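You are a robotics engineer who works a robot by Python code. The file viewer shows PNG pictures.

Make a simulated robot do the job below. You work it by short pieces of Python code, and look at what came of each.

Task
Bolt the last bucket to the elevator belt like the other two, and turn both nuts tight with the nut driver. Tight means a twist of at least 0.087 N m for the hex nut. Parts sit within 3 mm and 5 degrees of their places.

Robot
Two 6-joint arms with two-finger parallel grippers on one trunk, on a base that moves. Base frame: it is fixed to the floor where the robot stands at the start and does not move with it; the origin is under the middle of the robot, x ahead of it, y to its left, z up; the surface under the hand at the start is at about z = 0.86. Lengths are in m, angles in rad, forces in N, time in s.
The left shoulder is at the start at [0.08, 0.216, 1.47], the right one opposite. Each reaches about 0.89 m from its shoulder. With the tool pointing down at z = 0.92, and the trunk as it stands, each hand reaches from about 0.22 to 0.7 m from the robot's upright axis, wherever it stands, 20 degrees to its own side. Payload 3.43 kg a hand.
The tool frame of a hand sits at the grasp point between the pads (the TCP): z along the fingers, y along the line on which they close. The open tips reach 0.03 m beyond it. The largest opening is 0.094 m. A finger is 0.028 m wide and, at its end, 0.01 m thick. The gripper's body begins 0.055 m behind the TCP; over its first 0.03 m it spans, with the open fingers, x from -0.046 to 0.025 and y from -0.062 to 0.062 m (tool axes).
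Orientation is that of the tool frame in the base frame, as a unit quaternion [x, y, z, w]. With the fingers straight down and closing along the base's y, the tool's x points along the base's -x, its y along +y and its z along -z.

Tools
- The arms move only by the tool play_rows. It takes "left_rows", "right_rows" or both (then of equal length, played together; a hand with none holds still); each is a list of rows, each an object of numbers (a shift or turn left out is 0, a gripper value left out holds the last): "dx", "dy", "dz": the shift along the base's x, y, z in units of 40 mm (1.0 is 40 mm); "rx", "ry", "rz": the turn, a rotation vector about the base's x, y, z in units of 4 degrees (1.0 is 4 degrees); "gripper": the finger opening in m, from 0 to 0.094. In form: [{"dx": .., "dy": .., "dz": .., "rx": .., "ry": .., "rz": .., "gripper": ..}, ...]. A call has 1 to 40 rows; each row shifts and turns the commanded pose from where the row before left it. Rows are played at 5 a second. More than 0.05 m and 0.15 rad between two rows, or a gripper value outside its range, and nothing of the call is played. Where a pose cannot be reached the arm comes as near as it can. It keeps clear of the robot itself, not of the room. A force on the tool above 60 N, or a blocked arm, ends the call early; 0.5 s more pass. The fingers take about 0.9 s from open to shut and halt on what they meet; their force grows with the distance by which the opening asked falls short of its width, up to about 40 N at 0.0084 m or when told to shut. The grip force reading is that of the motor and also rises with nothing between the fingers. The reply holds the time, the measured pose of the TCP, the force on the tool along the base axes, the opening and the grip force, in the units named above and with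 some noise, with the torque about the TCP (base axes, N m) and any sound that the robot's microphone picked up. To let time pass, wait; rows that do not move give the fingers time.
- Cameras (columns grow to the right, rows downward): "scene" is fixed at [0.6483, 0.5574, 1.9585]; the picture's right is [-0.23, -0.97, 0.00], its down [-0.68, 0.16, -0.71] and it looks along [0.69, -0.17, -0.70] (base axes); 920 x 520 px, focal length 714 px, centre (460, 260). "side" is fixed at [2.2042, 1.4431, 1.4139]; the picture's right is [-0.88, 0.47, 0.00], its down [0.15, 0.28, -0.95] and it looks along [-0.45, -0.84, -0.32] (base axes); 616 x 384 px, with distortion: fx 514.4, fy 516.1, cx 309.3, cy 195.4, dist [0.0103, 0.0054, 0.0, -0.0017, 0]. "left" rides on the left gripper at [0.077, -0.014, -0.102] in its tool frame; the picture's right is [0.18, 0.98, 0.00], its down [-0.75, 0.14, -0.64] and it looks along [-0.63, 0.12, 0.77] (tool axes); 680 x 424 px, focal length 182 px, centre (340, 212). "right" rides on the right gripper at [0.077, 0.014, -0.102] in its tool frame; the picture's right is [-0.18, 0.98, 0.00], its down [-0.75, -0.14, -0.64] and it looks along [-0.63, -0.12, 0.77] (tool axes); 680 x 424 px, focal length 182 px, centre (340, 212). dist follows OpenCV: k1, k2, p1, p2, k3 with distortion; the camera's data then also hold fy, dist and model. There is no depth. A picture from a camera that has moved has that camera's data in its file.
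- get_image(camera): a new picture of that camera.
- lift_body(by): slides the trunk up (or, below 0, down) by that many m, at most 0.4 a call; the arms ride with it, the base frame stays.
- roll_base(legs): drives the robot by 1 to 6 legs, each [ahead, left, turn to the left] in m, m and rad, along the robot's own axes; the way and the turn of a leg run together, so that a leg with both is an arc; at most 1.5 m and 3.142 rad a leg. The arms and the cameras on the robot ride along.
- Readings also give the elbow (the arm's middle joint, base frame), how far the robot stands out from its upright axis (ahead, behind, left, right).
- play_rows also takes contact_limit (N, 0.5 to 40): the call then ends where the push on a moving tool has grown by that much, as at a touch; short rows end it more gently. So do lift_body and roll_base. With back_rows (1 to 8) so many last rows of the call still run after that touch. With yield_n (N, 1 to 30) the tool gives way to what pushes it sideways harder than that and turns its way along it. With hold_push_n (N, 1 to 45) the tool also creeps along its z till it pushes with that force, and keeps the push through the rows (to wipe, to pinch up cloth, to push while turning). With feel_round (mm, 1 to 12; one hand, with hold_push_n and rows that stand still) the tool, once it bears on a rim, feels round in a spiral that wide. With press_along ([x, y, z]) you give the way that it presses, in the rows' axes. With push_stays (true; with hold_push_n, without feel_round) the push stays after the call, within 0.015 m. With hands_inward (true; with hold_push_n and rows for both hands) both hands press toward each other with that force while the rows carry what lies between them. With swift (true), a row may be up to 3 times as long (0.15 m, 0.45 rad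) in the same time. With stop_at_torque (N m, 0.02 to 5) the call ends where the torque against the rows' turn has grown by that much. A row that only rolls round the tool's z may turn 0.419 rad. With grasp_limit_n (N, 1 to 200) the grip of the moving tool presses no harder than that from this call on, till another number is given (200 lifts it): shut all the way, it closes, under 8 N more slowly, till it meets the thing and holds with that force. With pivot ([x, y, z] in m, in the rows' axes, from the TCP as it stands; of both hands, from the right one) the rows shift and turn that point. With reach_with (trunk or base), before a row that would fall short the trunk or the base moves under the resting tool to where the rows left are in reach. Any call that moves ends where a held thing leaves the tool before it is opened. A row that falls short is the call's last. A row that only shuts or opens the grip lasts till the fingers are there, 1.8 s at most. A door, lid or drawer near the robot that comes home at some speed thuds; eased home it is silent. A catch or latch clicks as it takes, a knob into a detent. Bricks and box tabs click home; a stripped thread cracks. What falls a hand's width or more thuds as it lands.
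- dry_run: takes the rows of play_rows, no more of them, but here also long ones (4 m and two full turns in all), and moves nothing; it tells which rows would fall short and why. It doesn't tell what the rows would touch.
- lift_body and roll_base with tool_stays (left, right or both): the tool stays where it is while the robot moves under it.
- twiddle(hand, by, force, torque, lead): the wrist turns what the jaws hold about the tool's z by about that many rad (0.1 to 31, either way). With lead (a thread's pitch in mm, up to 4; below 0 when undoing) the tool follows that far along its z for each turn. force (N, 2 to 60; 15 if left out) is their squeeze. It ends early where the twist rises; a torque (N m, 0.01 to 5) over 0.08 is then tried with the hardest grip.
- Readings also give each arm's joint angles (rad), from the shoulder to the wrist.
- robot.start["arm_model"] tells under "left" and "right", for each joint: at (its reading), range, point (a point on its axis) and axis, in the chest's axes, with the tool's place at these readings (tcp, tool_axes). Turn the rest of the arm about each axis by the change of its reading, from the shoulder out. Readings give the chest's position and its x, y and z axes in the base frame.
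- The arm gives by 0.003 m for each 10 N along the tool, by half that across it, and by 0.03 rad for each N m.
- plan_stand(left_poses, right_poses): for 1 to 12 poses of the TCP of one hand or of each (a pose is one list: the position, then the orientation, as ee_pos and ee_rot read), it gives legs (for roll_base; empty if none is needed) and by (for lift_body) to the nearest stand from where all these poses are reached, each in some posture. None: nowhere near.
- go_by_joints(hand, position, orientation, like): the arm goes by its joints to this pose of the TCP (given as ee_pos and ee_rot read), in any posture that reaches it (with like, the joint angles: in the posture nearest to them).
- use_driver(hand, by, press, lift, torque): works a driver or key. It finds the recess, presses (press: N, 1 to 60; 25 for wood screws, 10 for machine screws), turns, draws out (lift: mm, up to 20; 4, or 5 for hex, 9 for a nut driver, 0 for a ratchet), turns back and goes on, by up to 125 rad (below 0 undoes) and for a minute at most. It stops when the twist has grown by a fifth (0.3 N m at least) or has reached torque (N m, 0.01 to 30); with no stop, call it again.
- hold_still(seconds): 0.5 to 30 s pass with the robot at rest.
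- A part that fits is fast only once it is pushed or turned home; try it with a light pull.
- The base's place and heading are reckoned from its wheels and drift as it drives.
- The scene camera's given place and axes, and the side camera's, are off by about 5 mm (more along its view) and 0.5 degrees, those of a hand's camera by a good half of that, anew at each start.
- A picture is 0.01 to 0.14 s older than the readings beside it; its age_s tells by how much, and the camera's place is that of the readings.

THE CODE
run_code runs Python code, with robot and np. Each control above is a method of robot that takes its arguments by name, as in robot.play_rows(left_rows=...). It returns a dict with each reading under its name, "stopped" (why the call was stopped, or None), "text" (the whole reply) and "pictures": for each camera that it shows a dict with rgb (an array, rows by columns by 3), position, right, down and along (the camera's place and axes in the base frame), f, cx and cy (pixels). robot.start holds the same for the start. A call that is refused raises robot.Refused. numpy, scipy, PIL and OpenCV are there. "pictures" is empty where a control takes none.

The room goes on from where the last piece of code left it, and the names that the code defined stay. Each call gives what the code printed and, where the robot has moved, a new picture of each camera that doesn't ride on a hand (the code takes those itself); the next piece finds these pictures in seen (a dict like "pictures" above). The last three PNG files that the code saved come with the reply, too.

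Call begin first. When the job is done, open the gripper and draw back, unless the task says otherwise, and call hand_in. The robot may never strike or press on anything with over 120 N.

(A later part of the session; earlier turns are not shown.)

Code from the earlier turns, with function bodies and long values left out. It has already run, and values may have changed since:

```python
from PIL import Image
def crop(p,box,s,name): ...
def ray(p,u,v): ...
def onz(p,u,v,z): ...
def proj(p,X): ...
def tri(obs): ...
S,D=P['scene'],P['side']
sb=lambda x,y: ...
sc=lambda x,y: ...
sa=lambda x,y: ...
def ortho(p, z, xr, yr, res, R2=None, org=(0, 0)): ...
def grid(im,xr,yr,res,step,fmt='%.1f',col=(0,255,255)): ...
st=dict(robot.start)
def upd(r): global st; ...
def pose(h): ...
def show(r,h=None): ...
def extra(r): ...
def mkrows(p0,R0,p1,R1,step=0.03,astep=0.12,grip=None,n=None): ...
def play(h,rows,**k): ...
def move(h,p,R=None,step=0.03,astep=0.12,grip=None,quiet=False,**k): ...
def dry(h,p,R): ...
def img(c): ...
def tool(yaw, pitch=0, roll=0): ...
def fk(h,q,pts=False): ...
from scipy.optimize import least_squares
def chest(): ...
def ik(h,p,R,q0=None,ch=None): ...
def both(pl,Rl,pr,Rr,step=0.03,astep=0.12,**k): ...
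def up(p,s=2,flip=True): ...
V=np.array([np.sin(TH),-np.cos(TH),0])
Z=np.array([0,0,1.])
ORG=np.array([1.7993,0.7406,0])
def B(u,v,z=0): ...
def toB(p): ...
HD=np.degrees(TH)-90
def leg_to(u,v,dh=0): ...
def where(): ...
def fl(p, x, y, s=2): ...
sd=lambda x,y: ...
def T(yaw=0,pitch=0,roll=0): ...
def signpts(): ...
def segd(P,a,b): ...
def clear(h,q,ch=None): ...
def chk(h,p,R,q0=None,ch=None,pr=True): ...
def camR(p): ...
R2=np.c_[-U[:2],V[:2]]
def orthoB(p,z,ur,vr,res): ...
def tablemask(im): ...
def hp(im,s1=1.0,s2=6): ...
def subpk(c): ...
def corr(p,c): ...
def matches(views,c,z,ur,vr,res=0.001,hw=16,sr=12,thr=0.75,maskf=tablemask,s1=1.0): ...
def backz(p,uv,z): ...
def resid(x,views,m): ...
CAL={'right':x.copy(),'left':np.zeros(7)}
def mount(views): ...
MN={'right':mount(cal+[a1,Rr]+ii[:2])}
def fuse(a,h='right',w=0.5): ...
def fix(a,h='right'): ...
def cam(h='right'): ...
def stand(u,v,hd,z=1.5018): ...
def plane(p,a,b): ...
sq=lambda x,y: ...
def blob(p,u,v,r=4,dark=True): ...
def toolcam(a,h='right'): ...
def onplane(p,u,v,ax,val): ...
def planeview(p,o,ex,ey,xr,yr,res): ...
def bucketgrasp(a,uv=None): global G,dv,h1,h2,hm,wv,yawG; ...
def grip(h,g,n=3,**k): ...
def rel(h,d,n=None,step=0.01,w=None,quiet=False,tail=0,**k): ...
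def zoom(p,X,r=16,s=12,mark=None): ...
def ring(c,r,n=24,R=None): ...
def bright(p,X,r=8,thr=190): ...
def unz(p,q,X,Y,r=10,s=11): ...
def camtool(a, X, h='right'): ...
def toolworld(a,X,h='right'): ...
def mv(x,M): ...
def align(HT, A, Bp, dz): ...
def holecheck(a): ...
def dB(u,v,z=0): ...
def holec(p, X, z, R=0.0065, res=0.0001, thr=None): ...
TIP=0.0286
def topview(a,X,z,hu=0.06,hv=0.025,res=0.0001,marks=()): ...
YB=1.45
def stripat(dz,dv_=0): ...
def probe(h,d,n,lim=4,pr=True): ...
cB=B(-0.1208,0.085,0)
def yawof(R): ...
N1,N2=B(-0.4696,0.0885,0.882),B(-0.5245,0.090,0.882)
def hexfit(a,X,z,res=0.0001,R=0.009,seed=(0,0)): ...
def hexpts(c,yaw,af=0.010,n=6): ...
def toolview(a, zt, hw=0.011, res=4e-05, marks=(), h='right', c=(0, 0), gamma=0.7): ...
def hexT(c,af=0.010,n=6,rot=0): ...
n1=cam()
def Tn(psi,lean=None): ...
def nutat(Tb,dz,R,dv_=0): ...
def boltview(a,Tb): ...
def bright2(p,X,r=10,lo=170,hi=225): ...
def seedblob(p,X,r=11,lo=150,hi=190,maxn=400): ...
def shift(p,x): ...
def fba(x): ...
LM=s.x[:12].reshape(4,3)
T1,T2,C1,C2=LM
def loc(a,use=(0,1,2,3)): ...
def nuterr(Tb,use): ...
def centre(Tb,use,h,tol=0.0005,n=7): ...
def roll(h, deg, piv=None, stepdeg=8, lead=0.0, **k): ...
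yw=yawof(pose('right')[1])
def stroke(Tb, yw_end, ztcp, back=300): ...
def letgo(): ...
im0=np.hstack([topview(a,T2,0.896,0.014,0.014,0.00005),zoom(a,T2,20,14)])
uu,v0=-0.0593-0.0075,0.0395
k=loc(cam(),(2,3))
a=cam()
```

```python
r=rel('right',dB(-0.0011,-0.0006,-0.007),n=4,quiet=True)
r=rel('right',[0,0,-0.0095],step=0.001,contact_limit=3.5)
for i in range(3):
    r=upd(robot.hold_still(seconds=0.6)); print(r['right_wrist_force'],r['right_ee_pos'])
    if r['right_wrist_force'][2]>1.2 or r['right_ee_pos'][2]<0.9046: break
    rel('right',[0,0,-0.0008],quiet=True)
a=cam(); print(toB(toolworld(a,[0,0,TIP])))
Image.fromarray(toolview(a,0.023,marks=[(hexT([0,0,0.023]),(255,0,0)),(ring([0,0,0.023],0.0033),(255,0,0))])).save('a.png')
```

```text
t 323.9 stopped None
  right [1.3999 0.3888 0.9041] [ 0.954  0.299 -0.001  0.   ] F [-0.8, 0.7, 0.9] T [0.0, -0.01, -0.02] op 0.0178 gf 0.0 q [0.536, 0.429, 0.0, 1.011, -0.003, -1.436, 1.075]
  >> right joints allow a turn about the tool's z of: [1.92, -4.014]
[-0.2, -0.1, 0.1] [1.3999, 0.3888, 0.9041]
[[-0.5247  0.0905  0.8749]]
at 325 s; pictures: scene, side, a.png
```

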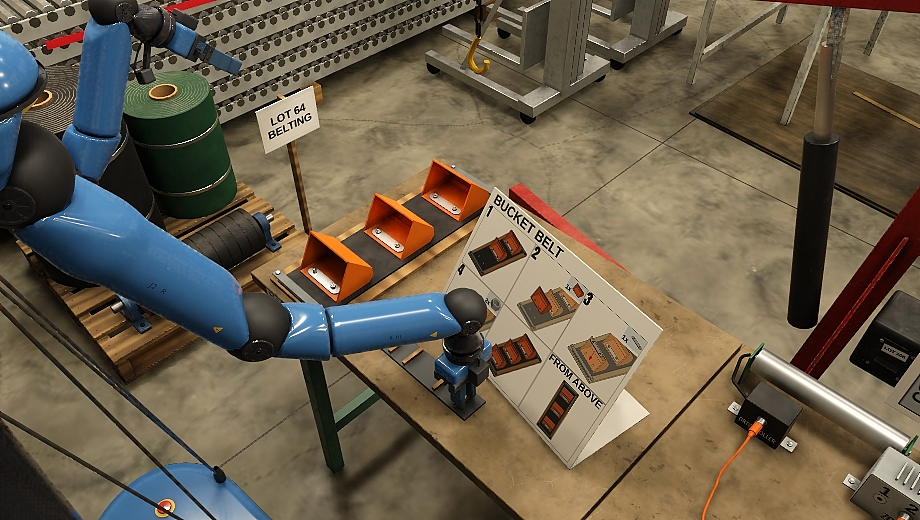

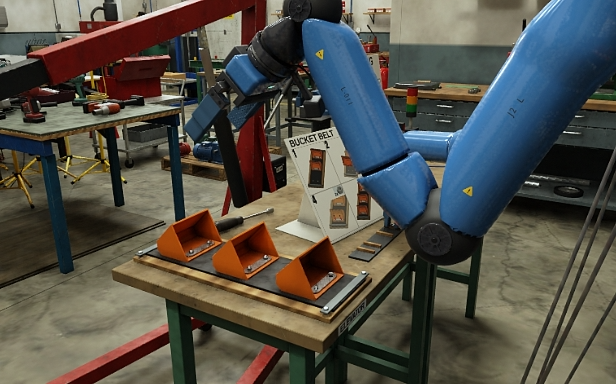

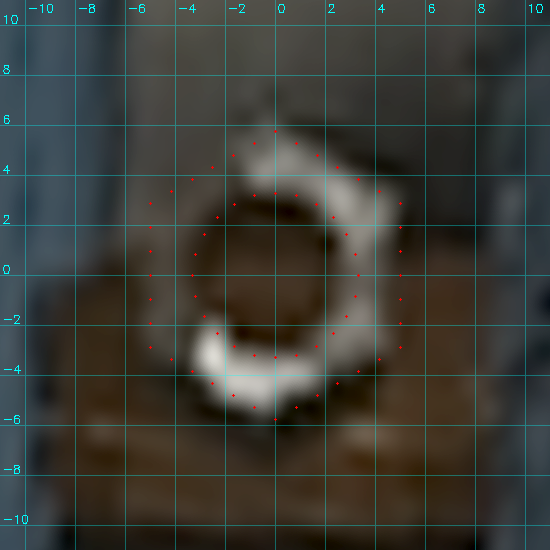

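```python
grip('right',0.0,grasp_limit_n=30)
n2=cam()
rel('right',[0,0,0.025],step=0.005,tail=2); n3=cam()
Image.fromarray(np.hstack([toolview(q,0.023,0.009,gamma=0.5,marks=[(hexT([0,0,0.023]),(255,0,0)),(ring([0,0,0.023],0.0033),(255,0,0))]) for q in (n2,n3,n1)])).save('a.png')
if 0.008<st['right_opening']<0.0105:
    NT=np.array([-0.0002,0.0003,0.028])
    move('right',B(-0.44,0.04,0.97),T(-60),quiet=True,step=0.02)
    move('right',B(-0.25,0.02,0.975),Tn(0),quiet=True,step=0.02)
    move('right',B(-0.11,0.02,0.965),Tn(0),quiet=True,step=0.02)
    move('right',nutat(T1,0.02,Tn(0),-0.02),Tn(0),quiet=True,step=0.02)
    move('right',nutat(T1,0.010,Tn(0)),Tn(0),quiet=True,step=0.006,contact_limit=4)
    a,e=nuterr(T1,(2,3)); Image.fromarray(np.hstack([boltview(a,T1),up(a,6)[1200:1760,1700:2500]])).save('b.png')
```

```text
t 326.4 stopped None
  right [1.4001 0.3886 0.9041] [ 0.954  0.299 -0.001  0.   ] F [0.3, 1.0, 0.4] T [0.03, 0.0, 0.0] op 0.0094 gf 26.8 q [0.534, 0.429, 0.0, 1.007, -0.003, -1.436, 1.075]
  >> right joints allow a turn about the tool's z of: [1.92, -4.014]
t 328.0 stopped None
  right [1.3996 0.3887 0.9291] [ 0.954  0.299 -0.001  0.   ] F [-0.3, -1.0, 0.2] T [0.01, 0.01, -0.02] op 0.0094 gf 27.0 q [0.536, 0.41, 0.0, 1.117, -0.003, -1.527, 1.075]
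  >> right joints allow a turn about the tool's z of: [1.92, -4.014]
nut->bolt (u,v,z) mm [ 0.5  0.  -9.4] ([2, 3], array([-0.2, -0.5,  0.4]), np.float64(0.03)) F [-0.8 -0.2  1. ]
bolt tip in tool frame (by pose) [-0.0866  0.8072 37.4329] nut [-0.2  0.3 28. ]
at 337 s; pictures: scene, side, a.png, b.png
```

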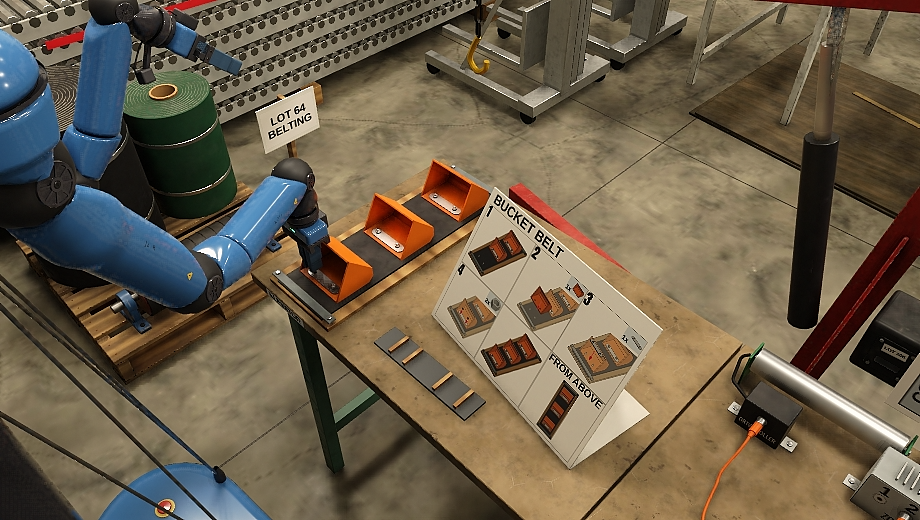

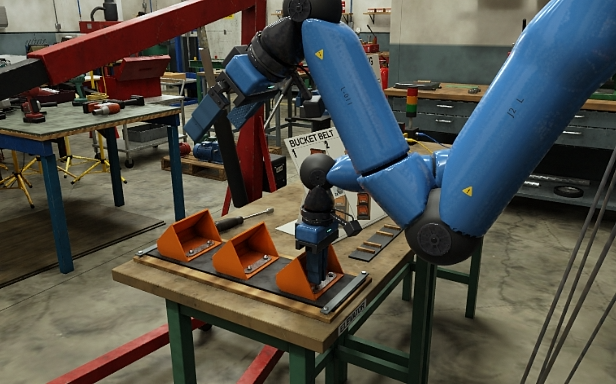

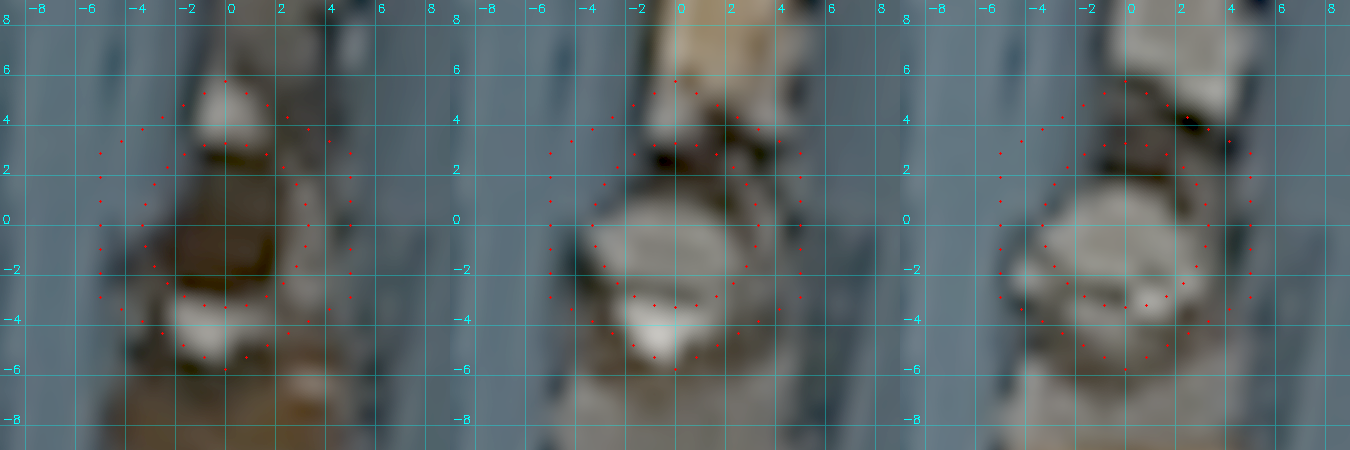

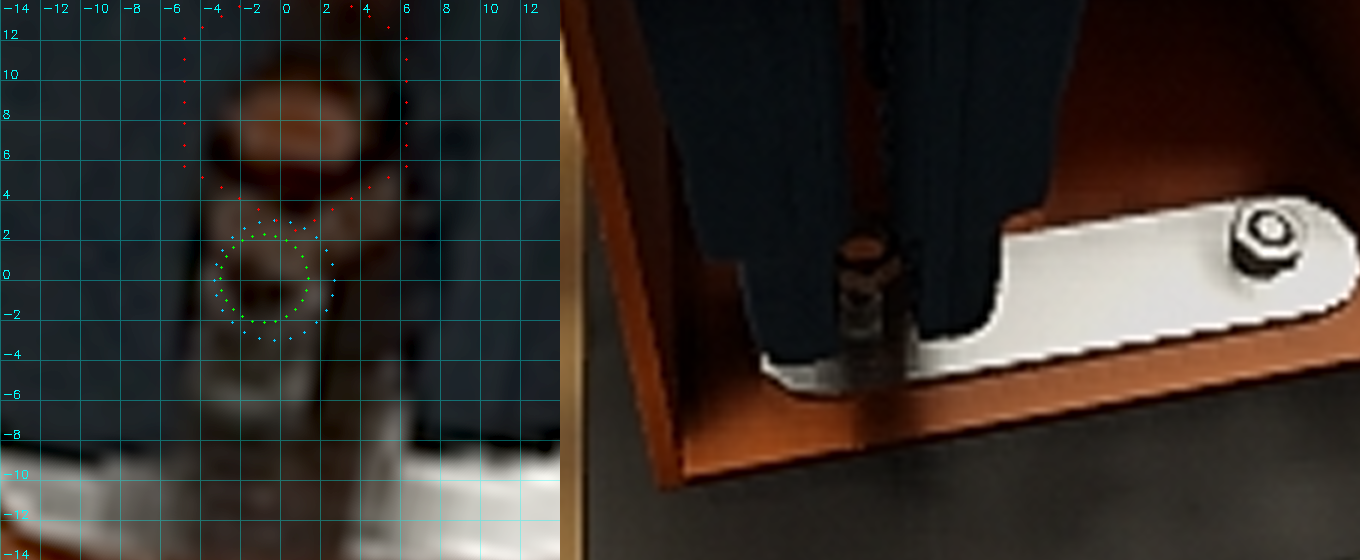

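```python
NT=np.array([-0.0001,0.0003,0.028])
a,e=centre(T1,(2,3),0.0018)
for i in range(10):
    r=probe('right',[0,0,-0.001],1,pr=False); a,e=nuterr(T1,(2,3))
    if np.linalg.norm(r['right_wrist_force'])>3.5: break
Image.fromarray(boltview(a,T1)).save('a.png')
```

```text
nut->bolt (u,v,z) mm [ 0.5  0.1 -9.4] ([2, 3], array([-0.2, -0.5,  0.3]), np.float64(0.03)) F [-0.8 -0.2  1. ]
nut->bolt (u,v,z) mm [ 0.4 -0.3 -4. ] ([2, 3], array([-0.2, -0.2, -0.3]), np.float64(0.03)) F [ 0.6 -0.1  0.1]
nut->bolt (u,v,z) mm [-0.4  0.2 -2.2] ([2, 3], array([ 0.5, -0.5, -0.1]), np.float64(0.03)) F [ 0.3  0.5 -0.1]
nut->bolt (u,v,z) mm [ 0.4  0.8 -0.8] ([2, 3], array([ 0.3, -0.7, -0.3]), np.float64(0.03)) F [ 0.6 -0.6 -0.3]
nut->bolt (u,v,z) mm [ 0.2  0.3 -0.1] ([2, 3], array([-0.2,  0.3,  0. ]), np.float64(0.02)) F [0.2 1.2 0.6]
nut->bolt (u,v,z) mm [0.2 0.1 1.2] ([2, 3], array([-0. ,  0.1, -0.2]), np.float64(0.03)) F [ 0.  -0.2  0.3]
nut->bolt (u,v,z) mm [-0.2 -0.2  1.6] ([2, 3], array([-0.2,  0.1, -0.5]), np.float64(0.03)) F [-1.6 -1.4  0.1]
nut->bolt (u,v,z) mm [-0.2 -0.2  1.9] ([2, 3], array([-0.2, -0. , -0.6]), np.float64(0.03)) F [-0.7 -1.   0.3]
nut->bolt (u,v,z) mm [-0.1  0.4  3.9] ([2, 3], array([-0.1, -0. , -0.2]), np.float64(0.03)) F [-0.5 -1.  -1.4]
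nut->bolt (u,v,z) mm [-0.1  0.4  3.9] ([2, 3], array([-0. , -0.1, -0.2]), np.float64(0.02)) F [-1.6 -1.4  3.6]
bolt tip in tool frame (by pose) [-0.561   0.2094 24.1304] nut [-0.1  0.3 28. ]
at 347 s; pictures: scene, side, a.png
```

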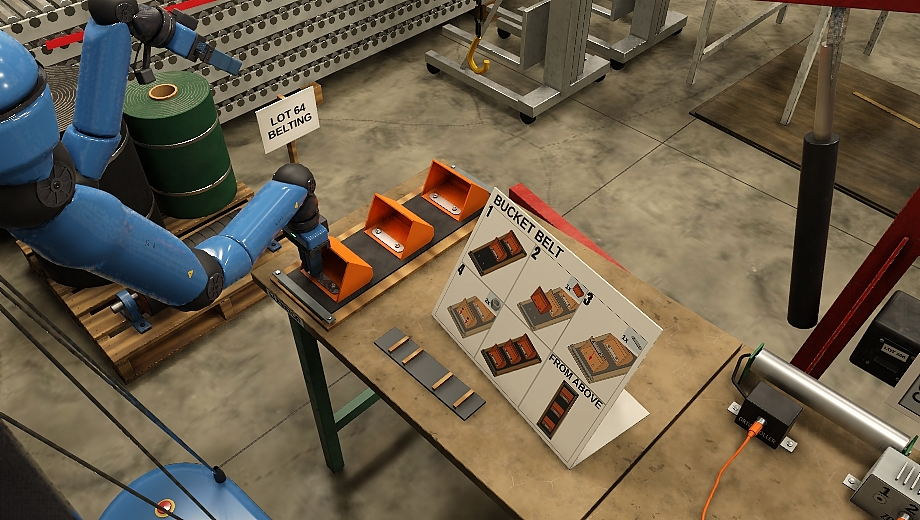

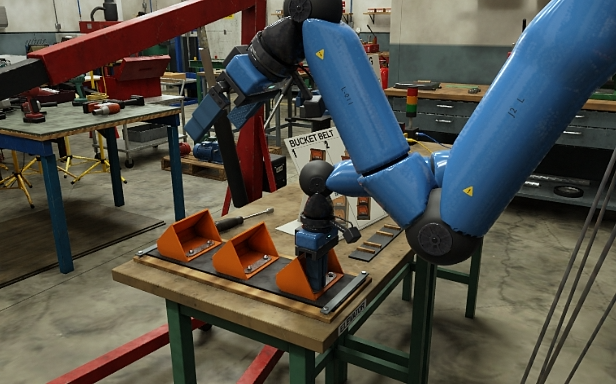

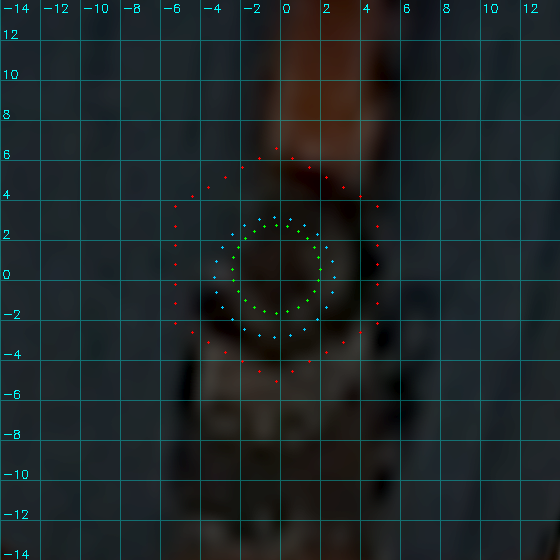

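```python
r=roll('right',90,NT,hold_push_n=4)
for zt in (0.9200,0.9193):
    if r['stopped']: break
    yw=letgo()
    r=stroke(T1,yw,zt,back=240)
for i in range(4):
    r=probe('right',[0,0,0.001],1)
    if r['right_wrist_force'][2]<-3: break
rel('right',[0,0,-0.001],n=1,tail=2)
```

```text
roll 90 yaw -88.7 z 0.9215 F [-1.6  0.3  3.5] T [-0.05, 0.01, 0.04] op 0.0094 q7 2.035 None
  >> right joints allow a turn about the tool's z of: [0.873, -4.887]
t 351.0 stopped None
  right [1.762  0.633  0.9189] [0.959 0.283 0.001 0.007] F [-0.1, -0.6, 0.1] T [0.0, -0.01, 0.02] op 0.0162 gf 0.0 q [-0.391, 0.377, 0.0, 1.14, -0.007, -1.504, 2.035]
  >> right joints allow a turn about the tool's z of: [0.873, -4.887]
roll -90.16896157239911 yaw 1.8 z 0.9321 F [ 1.1 -0.1  0.4] T [0.01, 0.05, 0.0] op 0.0162 q7 0.476 None
  >> right joints allow a turn about the tool's z of: [2.443, -3.491]
roll -149.4963907519558 yaw 151.2 z 0.9312 F [ 0.5  0.7 -0.6] T [-0.01, 0.02, 0.04] op 0.0162 q7 -2.136 None
  >> right joints allow a turn about the tool's z of: [5.061, -0.873]
err [ 1.7 -0.9 -7.3]
t 361.3 stopped None
  right [1.7616 0.6311 0.9207] [ 0.722 -0.692  0.008  0.   ] F [0.1, 0.4, 1.3] T [0.02, 0.09, 0.0] op 0.0093 gf 24.4 q [-0.386, 0.377, 0.0, 1.143, -0.005, -1.506, -2.154]
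  >> right joints allow a turn about the tool's z of: [5.061, -0.698]
roll 80.0 yaw 70.8 z 0.9199 F [-1.9 -3.2  0.8] T [0.09, 0.15, 0.01] op 0.0093 q7 -0.75 None
  >> right joints allow a turn about the tool's z of: [3.665, -2.094]
roll 80.0 yaw -9.0 z 0.9196 F [ 2.1 -1.9  1.7] T [0.07, 0.07, 0.03] op 0.0093 q7 0.641 None
  >> right joints allow a turn about the tool's z of: [2.269, -3.491]
roll 80.0 yaw -89.2 z 0.9198 F [ 0.1 -0.1  2.5] T [0.04, 0.02, -0.02] op 0.0091 q7 2.042 None
  >> right joints allow a turn about the tool's z of: [0.873, -4.887]
t 368.8 stopped None
  right [1.7628 0.6329 0.9187] [0.959 0.282 0.003 0.009] F [-0.3, 0.8, -0.2] T [0.0, 0.02, -0.01] op 0.0161 gf 0.1 q [-0.391, 0.375, 0.0, 1.138, -0.009, -1.496, 2.037]
  >> right joints allow a turn about the tool's z of: [0.873, -4.887]
roll -90.64025282324822 yaw 1.9 z 0.9308 F [ 0.6 -0.1 -0.2] T [0.01, 0.02, -0.02] op 0.0161 q7 0.464 None
  >> right joints allow a turn about the tool's z of: [2.443, -3.491]
roll -148.87328028246202 yaw 150.6 z 0.931 F [0.1 0.2 1.1] T [-0.01, 0.0, 0.0] op 0.0161 q7 -2.131 None
  >> right joints allow a turn about the tool's z of: [5.061, -0.873]
err [-1.2 -0.7 -6.7]
t 379.4 stopped None
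  right [1.7616 0.6304 0.9186] [ 0.72  -0.694  0.009  0.003] F [-0.4, 1.1, 0.0] T [0.01, 0.02, 0.0] op 0.0091 gf 24.5 q [-0.387, 0.379, 0.0, 1.136, -0.009, -1.499, -2.145]
  >> right joints allow a turn about the tool's z of: [5.061, -0.873]
roll 80.0 yaw 70.7 z 0.9188 F [-1.1 -2.3  2.5] T [0.02, 0.09, 0.0] op 0.0093 q7 -0.752 None
  >> right joints allow a turn about the tool's z of: [3.665, -2.269]
roll 80.0 yaw -9.3 z 0.9173 F [ 0.8 -2.1  3.8] T [0.11, 0.08, -0.02] op 0.0093 q7 0.644 None
  >> right joints allow a turn about the tool's z of: [2.269, -3.665]
roll 80.0 yaw -89.4 z 0.918 F [ 3.1 -0.3  2.7] T [0.1, 0.0, 0.05] op 0.0091 q7 2.046 None
  >> right joints allow a turn about the tool's z of: [0.873, -5.061]
0 [-0.0882  0.0731  0.918 ] F(u,v,z) [ 3.2 -0.6  0.8] T [0.09, -0.01, 0.0] 
0 [-0.0882  0.0731  0.918 ] F(u,v,z) [ 3.7 -1.   0.1] T [0.08, -0.05, 0.03] 
0 [-0.0882  0.0731  0.918 ] F(u,v,z) [ 4.   0.4 -1.6] T [0.05, -0.06, 0.02] 
0 [-0.0882  0.0732  0.9181] F(u,v,z) [ 4.2  1.4 -4.2] T [0.08, -0.07, 0.01] 
t 390.5 stopped None
  right [1.7625 0.632  0.9181] [0.962 0.274 0.003 0.006] F [3.6, 1.9, -3.8] T [0.13, -0.04, 0.0] op 0.0091 gf 24.7 q [-0.387, 0.377, 0.0, 1.138, -0.005, -1.501, 2.051]
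  >> right joints allow a turn about the tool's z of: [0.873, -5.061]
at 391 s; pictures: scene, side
```

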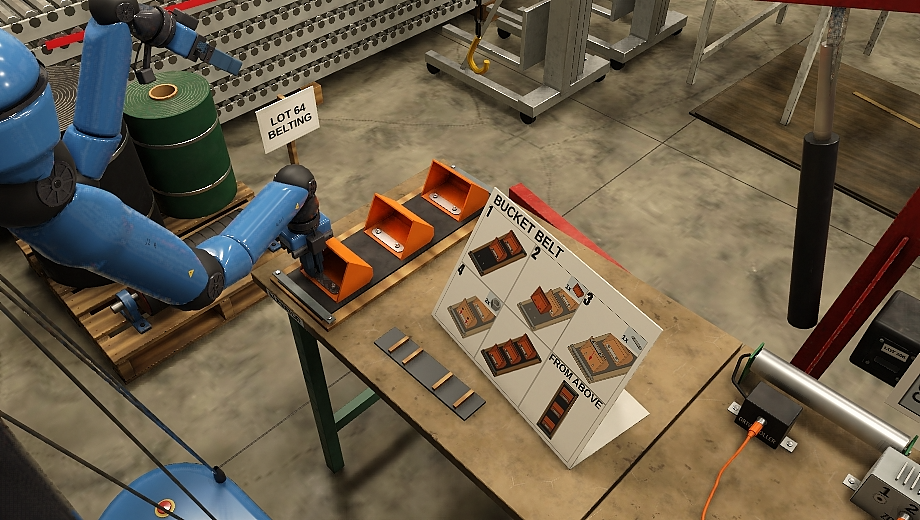

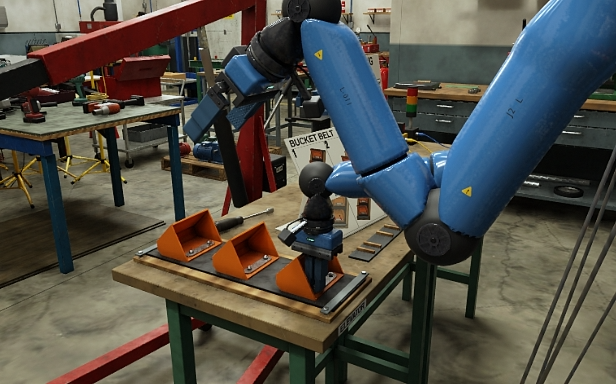

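```python
rel('right',dB(0.0005,0,-0.0015),n=1,tail=2,quiet=True)
ywL=letgo()
move('right',B(-0.12,0.04,0.96),T(YB),quiet=True,grip=0.094,step=0.015)
move('right',B(-0.12,0.065,0.965),T(YB),quiet=True); k=loc(cam(),(2,3)); kpre=k
Image.fromarray(np.vstack([topview(k,cB-V*0.01,z,0.07,0.02,0.00012) for z in (0.8855,0.8955)])).save('a.png')
move('right',B(-0.14,0.04,1.04),T(0),quiet=True)
move('right',B(-0.42,0.06,1.22),T(0,42))
```

```text
t 392.4 stopped None
  right [1.7616 0.6305 0.9176] [0.96  0.28  0.003 0.009] F [-0.6, -0.5, -0.3] T [0.02, 0.03, 0.01] op 0.0164 gf 0.0 q [-0.387, 0.375, 0.0, 1.14, -0.009, -1.499, 2.04]
  >> right joints allow a turn about the tool's z of: [0.873, -5.061]
roll -91.2526883690136 yaw 2.3 z 0.9309 F [ 0.7  0.4 -0.5] T [0.01, 0.0, -0.01] op 0.0164 q7 0.457 None
  >> right joints allow a turn about the tool's z of: [2.443, -3.316]
t 403.6 stopped None
  right [1.4741 0.4698 1.2207] [ 0.456  0.815 -0.173  0.313] F [-0.7, 0.2, 0.0] T [-0.01, -0.05, -0.05] op 0.0934 gf 0.0 q [0.456, 0.103, 0.0, 2.377, 0.246, -1.773, -0.222]
  >> right joints allow a turn about the tool's z of: [3.142, -2.793]
at 404 s; pictures: scene, side, a.png
```

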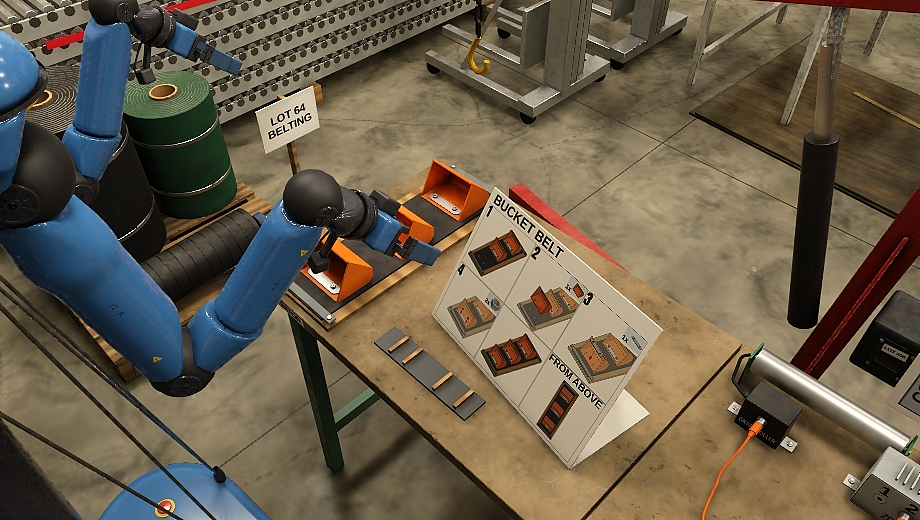

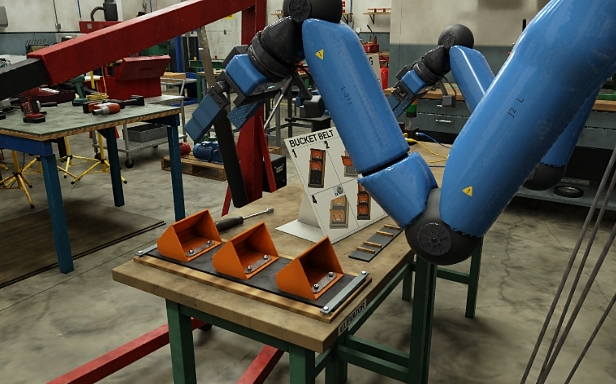

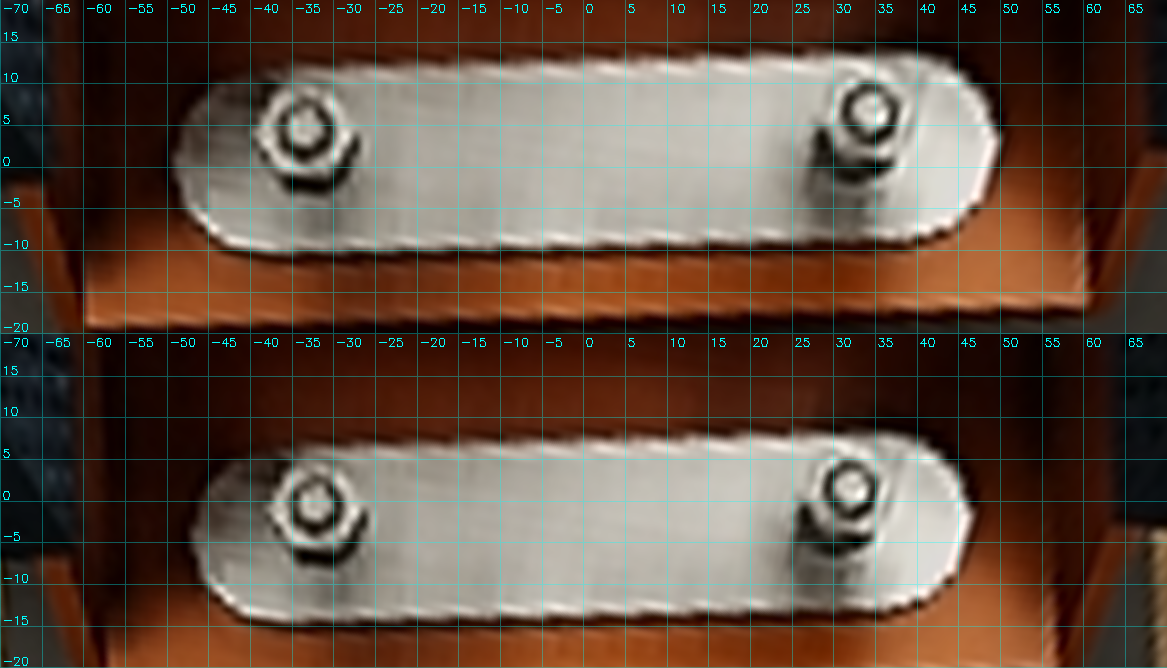

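```python
lp=[(B(-0.06,0.07,1.03),T(0)),(B(-0.13,0.05,1.01),T(0)),(B(-0.14,0.03,1.01),T(-60)),(B(-0.16,0.02,1.01),T(-110)),(B(-0.10,0.03,1.01),T(-30)),(B(-0.10,0.03,1.01),T(50)),(B(-0.09,0.02,1.01),T(100)),(B(-0.10,0.04,1.03),T(10,-0)),(B(-0.1,0.04,1.0),T(0,12))]
q=None
for p,R in lp: q,e,mg,c=ik('left',p,R,q)+(0,); print(q,round(e,4),round(mg,2))
move('left',B(0.0,0.08,1.12),T(0,15),quiet=True)
lv=[]
for p,R in lp:
    move('left',p,R,quiet=True,astep=0.14); lv.append(img('left'))
Image.fromarray(np.vstack([np.hstack([zoom(fuse(q,'left'),C,20,3.7) for q in lv]) for C in (C1,C2)])).save('a.png') if 0 else None
Image.fromarray(np.vstack([np.hstack([zoom(fuse(q,'left'),C,18,4) for q in lv]) for C in (C1,C2)])).save('a.png')
```

```text
[-0.4544  0.4269  0.      1.4119  0.0003 -1.8387  0.3602] 0.0 0.17
[-0.5969  0.4535  0.      1.3067  0.0003 -1.7601  0.5027] 0.0 0.25
[-0.6339  0.4159  0.      1.3663  0.0003 -1.782  -0.5075] 0.0 0.23
[-0.6785  0.4224  0.      1.3561  0.0003 -1.7783 -1.3355] 0.0 0.23
[-0.5622  0.3592  0.      1.4536  0.0003 -1.8126 -0.0556] 0.0 0.19
[-0.5621  0.359   0.      1.4538  0.0003 -1.8127  1.3406] 0.0 0.19
[-0.5526  0.3206  0.      1.5111  0.0003 -1.8315  2.2038] 0.0 0.18
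[-0.5529  0.3934  0.      1.4645  0.0003 -1.8577  0.6332] 0.0 0.15
[-0.5948  0.2718  0.      1.5359 -0.0998 -1.623   0.4861] 0.0 0.38
at 423 s; pictures: scene, side, a.png
```

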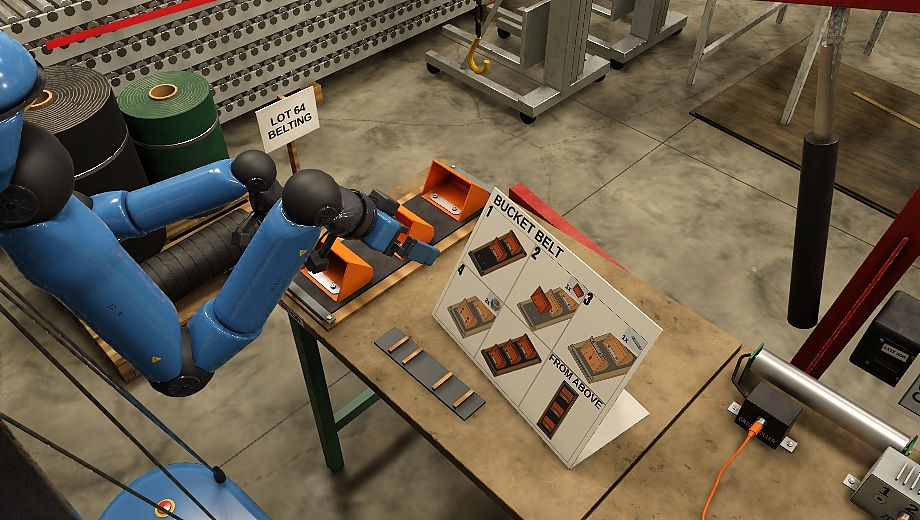

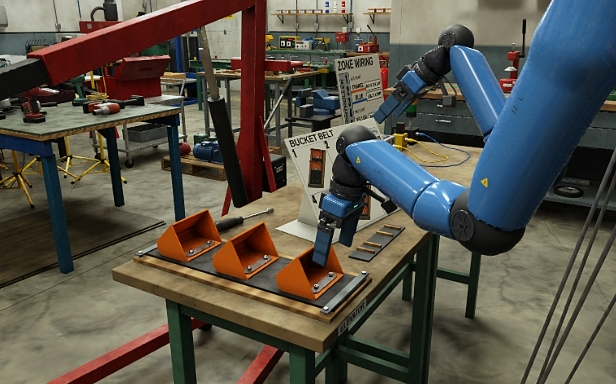

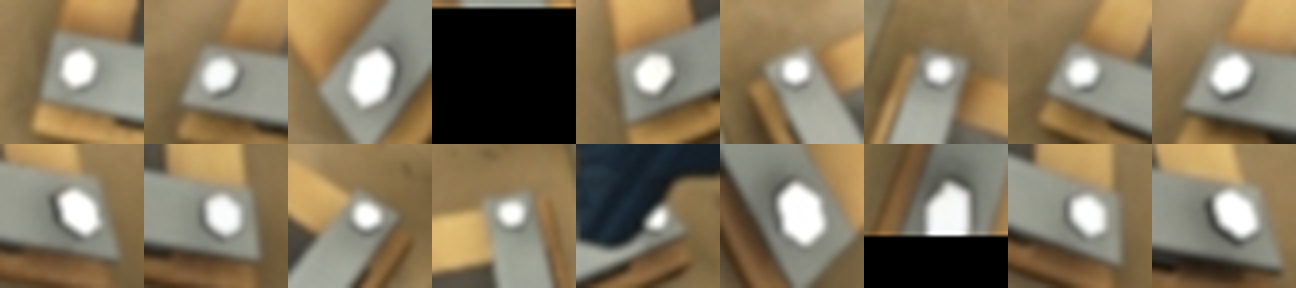

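```python
MN['left']=mount(lv); lf=[fuse(q,'left',0.55) for q in lv]
ob=[(i,j,seedblob(q,LM[j],14,190,220)) for i,q in enumerate(lf) for j in (2,3) if (i,j) not in ((4,3),(6,3))]; ob=[o for o in ob if o[2] is not None]
s=least_squares(lambda x:np.r_[np.concatenate([(proj(corr(lf[i],x),LM[j])[0]-uv)/0.6 for i,j,uv in ob]),x[:3]/0.003,x[3:6]/0.004,x[6:]/0.001] if 0 else np.r_[np.concatenate([(proj(corr(lf[i],x),LM[j]+x[6:])[0]-uv)/0.6 for i,j,uv in ob]),x[:3]/0.003,x[3:6]/0.004,x[6:]/0.0005],np.zeros(9),x_scale=0.001)
print(len(ob),s.x,np.std(s.fun[:2*len(ob)])*0.6); CAL['left']=np.r_[s.x[:6],0]; print(toolcam(lv[0],'left')['position'])
im=planeview(toolcam(lv[0],'left'),[0.014,0,0],np.array([0,-1.,0]),np.array([0,0,-1.]),(-0.07,0.07),(-0.04,0.07),0.0002)
Image.fromarray(grid((255*(im/255.)**0.55).astype(np.uint8),(-70,70),(-40,70),0.2,10,'%.0f')).save('a.png')
OFF=np.array([0.032,-0.008,0])
GD=B(-0.338,0.474,0.892)
for hd in (-45,-60,-75):
  for u in (-0.25,-0.2,-0.15):
    for v,zc in ((-0.26,1.44),(-0.25,1.47),(-0.24,1.5)):
        ch=stand(u,v,hd,zc); q,e,mg,c=chk('left',GD,T(-100),[0.5,0.7,0,0.6,0,-1.3,-1],ch,pr=False)
        print(hd,u,v,zc,q,round(e,4),round(mg,2),round(c['fore'],3),round(c['hand'],3))
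Image.fromarray(grid(ortho(img('scene'),0.29,(-0.6,0.6),(-0.9,0.1),0.0015,R2,ORG[:2]),(-0.6,0.6),(-0.9,0.1),0.0015,0.1)).save('b.png'); where()
```

```text
15 [ 0.0028  0.0004  0.001   0.0018 -0.0018  0.0027  0.0001  0.0006 -0.    ] 0.3164051233574812
[ 0.0777 -0.0116 -0.1001]
-45 -0.25 -0.26 1.44 [ 0.4481  0.6381  0.      0.8144 -0.     -1.4527 -1.4079] 0.0 0.55 0.019 0.088
-45 -0.25 -0.25 1.47 [ 0.4421  0.6343  0.      0.7234 -0.     -1.358  -1.4018] 0.0 0.65 0.021 0.088
-45 -0.25 -0.24 1.5 [ 0.4358  0.6511  0.      0.5912 -0.     -1.2426 -1.3956] 0.0 0.56 0.026 0.088
-45 -0.2 -0.26 1.44 [ 0.366   0.7394  0.      0.6278 -0.     -1.3674 -1.3257] 0.0 0.59 0.031 0.088
-45 -0.2 -0.25 1.47 [ 0.3588  0.7615  0.      0.4841 -0.     -1.2458 -1.3185] 0.0 0.45 0.035 0.088
-45 -0.2 -0.24 1.5 [ 0.3514  0.8405  0.      0.2181 -0.     -1.0501 -1.3111] 0.0028 0.18 0.045 0.085
-45 -0.15 -0.26 1.44 [ 0.2894  0.9453  0.      0.2181  0.     -1.1517 -1.2492] 0.0036 0.18 0.045 0.084
-45 -0.15 -0.25 1.47 [ 0.2814  0.8984  0.      0.2181  0.     -1.0852 -1.2411] 0.0098 0.18 0.047 0.078
-45 -0.15 -0.24 1.5 [ 0.273   0.8516  0.      0.2182  0.     -1.0164 -1.2328] 0.0171 0.18 0.049 0.071
-60 -0.25 -0.26 1.44 [ 0.8023  0.5001  0.      1.0519 -0.0001 -1.5521 -1.5002] 0.0 0.45 0.007 0.088
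-60 -0.25 -0.25 1.47 [ 0.7975  0.4838  0.      0.9834 -0.0001 -1.4673 -1.4955] 0.0 0.54 0.007 0.088
-60 -0.25 -0.24 1.5 [ 0.7927  0.4778  0.      0.896  -0.0001 -1.3739 -1.4906] 0.0 0.63 0.009 0.088
-60 -0.2 -0.26 1.44 [ 0.7119  0.5549  0.      0.9598 -0.0001 -1.5149 -1.4098] 0.0 0.49 0.02 0.088
-60 -0.2 -0.25 1.47 [ 0.7056  0.5431  0.      0.8839 -0.0001 -1.4272 -1.4036] 0.0 0.58 0.02 0.088
-60 -0.2 -0.24 1.5 [ 0.6992  0.5439  0.      0.784  -0.0001 -1.3281 -1.3971] 0.0 0.68 0.023 0.088
-60 -0.15 -0.26 1.44 [ 0.6268  0.6347  0.      0.8205 -0.0001 -1.4554 -1.3248] 0.0 0.55 0.03 0.088
-60 -0.15 -0.25 1.47 [ 0.6194  0.6322  0.      0.7274 -0.0001 -1.3597 -1.3173] 0.0 0.65 0.032 0.088
-60 -0.15 -0.24 1.5 [ 0.6116  0.6506  0.      0.5923 -0.0001 -1.2431 -1.3096] 0.0 0.56 0.036 0.088
-75 -0.25 -0.26 1.44 [ 1.1774  0.452   0.      1.1303 -0.0002 -1.5823 -1.6135] 0.0 0.42 -0.01 0.088
-75 -0.25 -0.25 1.47 [ 1.1748  0.4327  0.      1.0663 -0.0002 -1.499  -1.6109] 0.0 0.51 -0.009 0.088
-75 -0.25 -0.24 1.5 [ 1.172   0.4224  0.      0.9862 -0.0002 -1.4086 -1.6082] 0.0 0.6 -0.007 0.088
-75 -0.2 -0.26 1.44 [ 1.0816  0.4835  0.      1.0793 -0.0002 -1.5629 -1.5178] 0.0 0.44 0.005 0.088
-75 -0.2 -0.25 1.47 [ 1.0772  0.4662  0.      1.0123 -0.0002 -1.4786 -1.5133] 0.0 0.53 0.005 0.088
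-75 -0.2 -0.24 1.5 [ 1.0726  0.4587  0.      0.9275 -0.0002 -1.3863 -1.5087] 0.0 0.62 0.007 0.088
-75 -0.15 -0.26 1.44 [ 0.9899  0.5337  0.      0.9959 -0.0002 -1.5297 -1.4261] 0.0 0.48 0.018 0.088
-75 -0.15 -0.25 1.47 [ 0.9839  0.5202  0.      0.9229 -0.0002 -1.4432 -1.4201] 0.0 0.56 0.018 0.088
-75 -0.15 -0.24 1.5 [ 0.9777  0.5183  0.      0.828  -0.0002 -1.3465 -1.4138] 0.0 0.66 0.02 0.088
robot uv [-0.1054 -0.46  ] rel heading 5.29 chest z 1.5028 [-0.833, 0.007]
at 423 s; pictures: a.png, b.png
```

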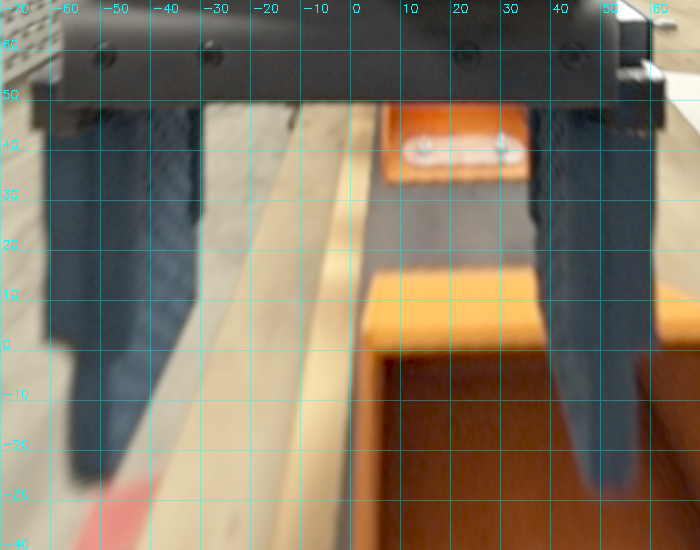

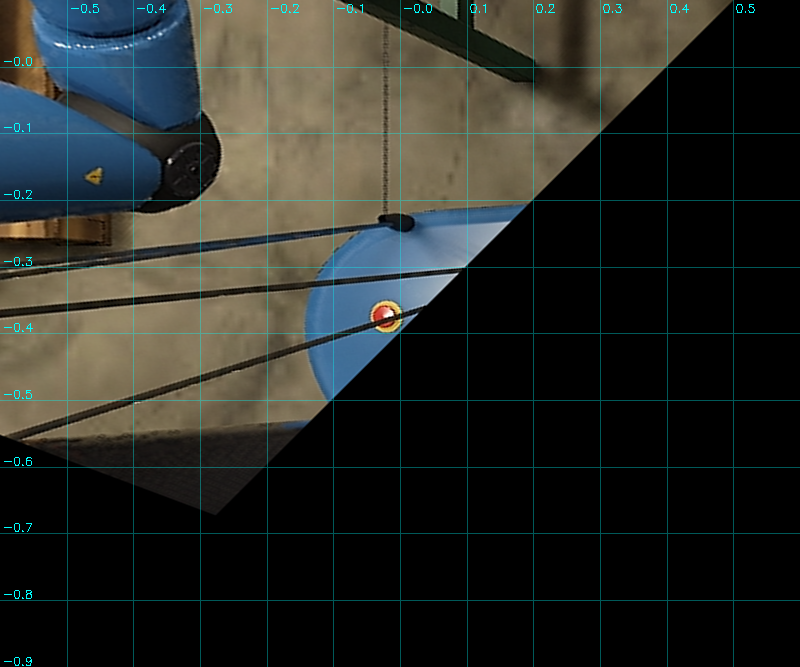

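```python
LEG=np.array([-0.048,0.047])
def baseclear(u,v,hd):
    out=[]
    for ang in (62,-62,180):
        t=np.radians(hd+ang); c=np.array([u+0.22*np.sin(t),v+0.22*np.cos(t)])
        out.append(np.linalg.norm(np.maximum(np.abs(c-LEG)-0.026,0))-0.125)
    return min(out)
res=[]
for lean in (0,12):
  R=T(-100,lean); p=B(-0.338,0.474,0.872)-R.apply([0,0,0.019])
  for hd in (-30,-45,-60):
    for u in (-0.42,-0.36,-0.30,-0.24):
      for v in (-0.33,-0.30,-0.27,-0.24):
        bc=baseclear(u,v,hd)
        if bc<0.035: continue
        for zc in (1.38,1.44,1.5):
            ch=stand(u,v,hd,zc); q,e,mg,c=chk('left',p,R,[0.5,0.7,0,0.6,0,-1.3,-1],ch,pr=False)
            if e<0.0005 and q[3]>0.45: res.append((round(float(c['fore']),3),lean,hd,u,v,zc,round(float(bc),3),round(float(q[3]),2)))
for lean in (0,12):
    for x_ in sorted([x_ for x_ in res if x_[1]==lean],reverse=True)[:7]: print(x_)
```

```text
(0.015, 0, -60, -0.24, -0.27, 1.5, 0.049, 0.61)
(0.013, 0, -60, -0.24, -0.24, 1.38, 0.039, 1.33)
(0.012, 0, -45, -0.3, -0.24, 1.5, 0.044, 0.74)
(0.012, 0, -60, -0.24, -0.24, 1.5, 0.039, 0.87)
(0.012, 0, -60, -0.24, -0.24, 1.44, 0.039, 1.14)
(0.011, 0, -45, -0.3, -0.24, 1.38, 0.044, 1.25)
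(0.011, 0, -60, -0.24, -0.27, 1.38, 0.049, 1.18)
(0.048, 12, -60, -0.24, -0.27, 1.5, 0.049, 0.59)
(0.045, 12, -45, -0.3, -0.24, 1.5, 0.044, 0.72)
(0.045, 12, -60, -0.24, -0.24, 1.5, 0.039, 0.86)
(0.045, 12, -60, -0.24, -0.24, 1.44, 0.039, 1.14)
(0.045, 12, -60, -0.24, -0.24, 1.38, 0.039, 1.33)
(0.043, 12, -45, -0.3, -0.24, 1.44, 0.044, 1.04)
(0.043, 12, -45, -0.3, -0.24, 1.38, 0.044, 1.25)
at 423 s; pictures: none, as the robot has not moved
```

```python
move('left',B(-0.05,0.06,1.08),T(0,15),quiet=True)
move('left',B(0.14,0.08,1.24),T(5,45),quiet=True)
r=upd(robot.roll_base(legs=[[0,0,float(np.radians(HD-45)-st['robot x, y, heading'][2])]])); extra(r); where(); print(r['stopped'])
r=upd(robot.roll_base(legs=[leg_to(-0.32,-0.42)])); extra(r); where(); print(r['stopped'])
for h in('left','right'): print(h,toB(pose(h)[0]),toB(st[h+'_elbow']),{k:round(float(v),3) for k,v in clear(h,st[h+'_joint angles']).items()})
chk('left',B(-0.25,0.22,1.12),T(-10,20))
```

```text
robot uv [-0.104  -0.4592] rel heading -44.45 chest z 1.5014 [-0.833, 0.007]
None
robot uv [-0.3224 -0.4165] rel heading -44.45 chest z 1.5017 [-0.833, 0.007]
None
left [-0.5784  0.1148  1.2421] [-0.312  -0.1352  1.1567] {'upper': 0.355, 'fore': 0.336, 'hand': 0.193, 'cam': 0.272, 'tip': 0.119}
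right [-0.9189 -0.329   1.2202] [-0.6039 -0.4901  1.1456] {'upper': 0.614, 'fore': 0.624, 'hand': 0.547, 'cam': 0.608, 'tip': 0.502}
[-0.25  0.22  1.12] [ 0.7429  0.1421  0.      2.084   0.0477 -1.8802 -0.1145] err 0.0000 margin 0.13 {'upper': 0.357, 'fore': 0.231, 'hand': 0.108, 'cam': 0.22, 'tip': 0.06}
at 432 s; pictures: scene, side
```

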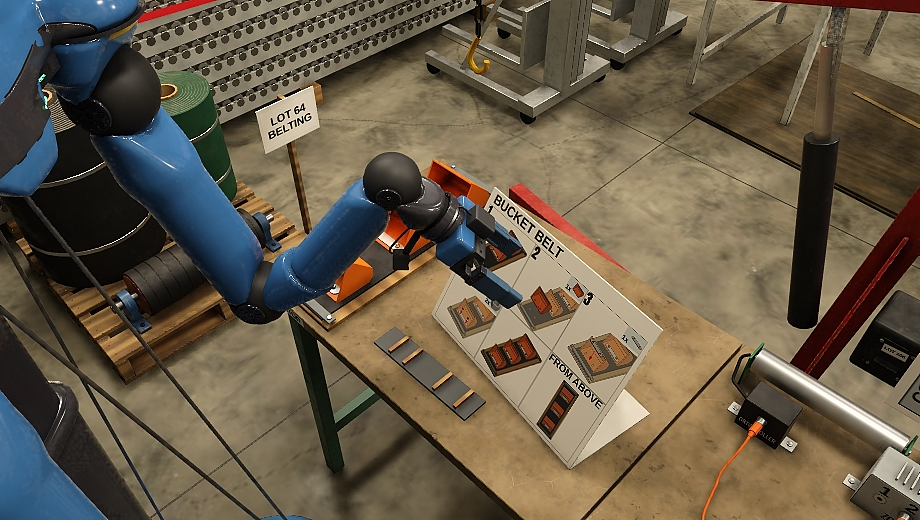

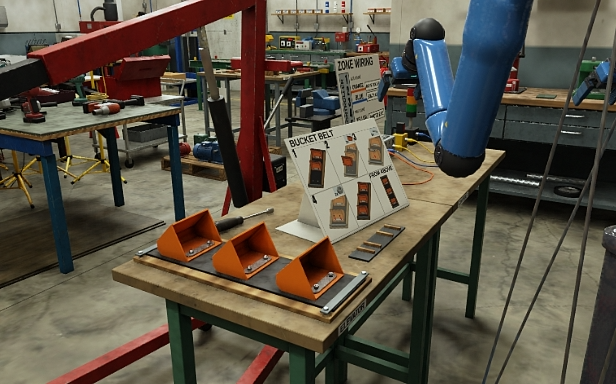

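```python
for q in [(326,467),(333,473),(344,467)]: print(toB(onz(S,*q,0))+OFF)
move('left',B(-0.2,0.26,1.24),T(-5,40),quiet=True)
r=upd(robot.roll_base(legs=[leg_to(-0.32,-0.25)])); extra(r); where(); print(r['stopped'])
for p,R in [(B(-0.24,0.47,1.12),T(-10,8)),(B(-0.26,0.48,1.06),T(-100,0)),(B(-0.30,0.48,1.0),T(-100,14))]: chk('left',p,R)
move('left',B(-0.24,0.48,1.12),T(-10,8),quiet=True); d1=cam('left')
move('left',B(-0.27,0.485,1.06),T(-100,3),quiet=True); d2=cam('left')
Image.fromarray(up(d1)).save('a.png');Image.fromarray(up(d2)).save('b.png')
```

```text
[ 0.0181  0.0391 -0.    ]
[-0.0126  0.0417  0.    ]
[-0.0204  0.0774  0.    ]
robot uv [-0.3231 -0.2516] rel heading -44.62 chest z 1.5013 [-0.833, 0.007]
None
[-0.24  0.47  1.12] [ 0.7539  0.4528  0.      1.6615  0.0221 -1.9743 -0.1389] err 0.0000 margin 0.03 {'upper': 0.164, 'fore': 0.132, 'hand': 0.124, 'cam': 0.135, 'tip': 0.126}
[-0.26  0.48  1.06] [ 0.7079  0.5084  0.      1.3782 -0.0004 -1.8848 -1.6739] err 0.0000 margin 0.12 {'upper': 0.152, 'fore': 0.102, 'hand': 0.119, 'cam': 0.222, 'tip': 0.124}
[-0.3   0.48  1.  ] [ 0.7257  0.5146  0.      1.1601  0.2442 -1.699  -1.6634] err 0.0000 margin 0.31 {'upper': 0.153, 'fore': 0.088, 'hand': 0.117, 'cam': 0.214, 'tip': 0.127}
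at 442 s; pictures: scene, side, a.png, b.png
```

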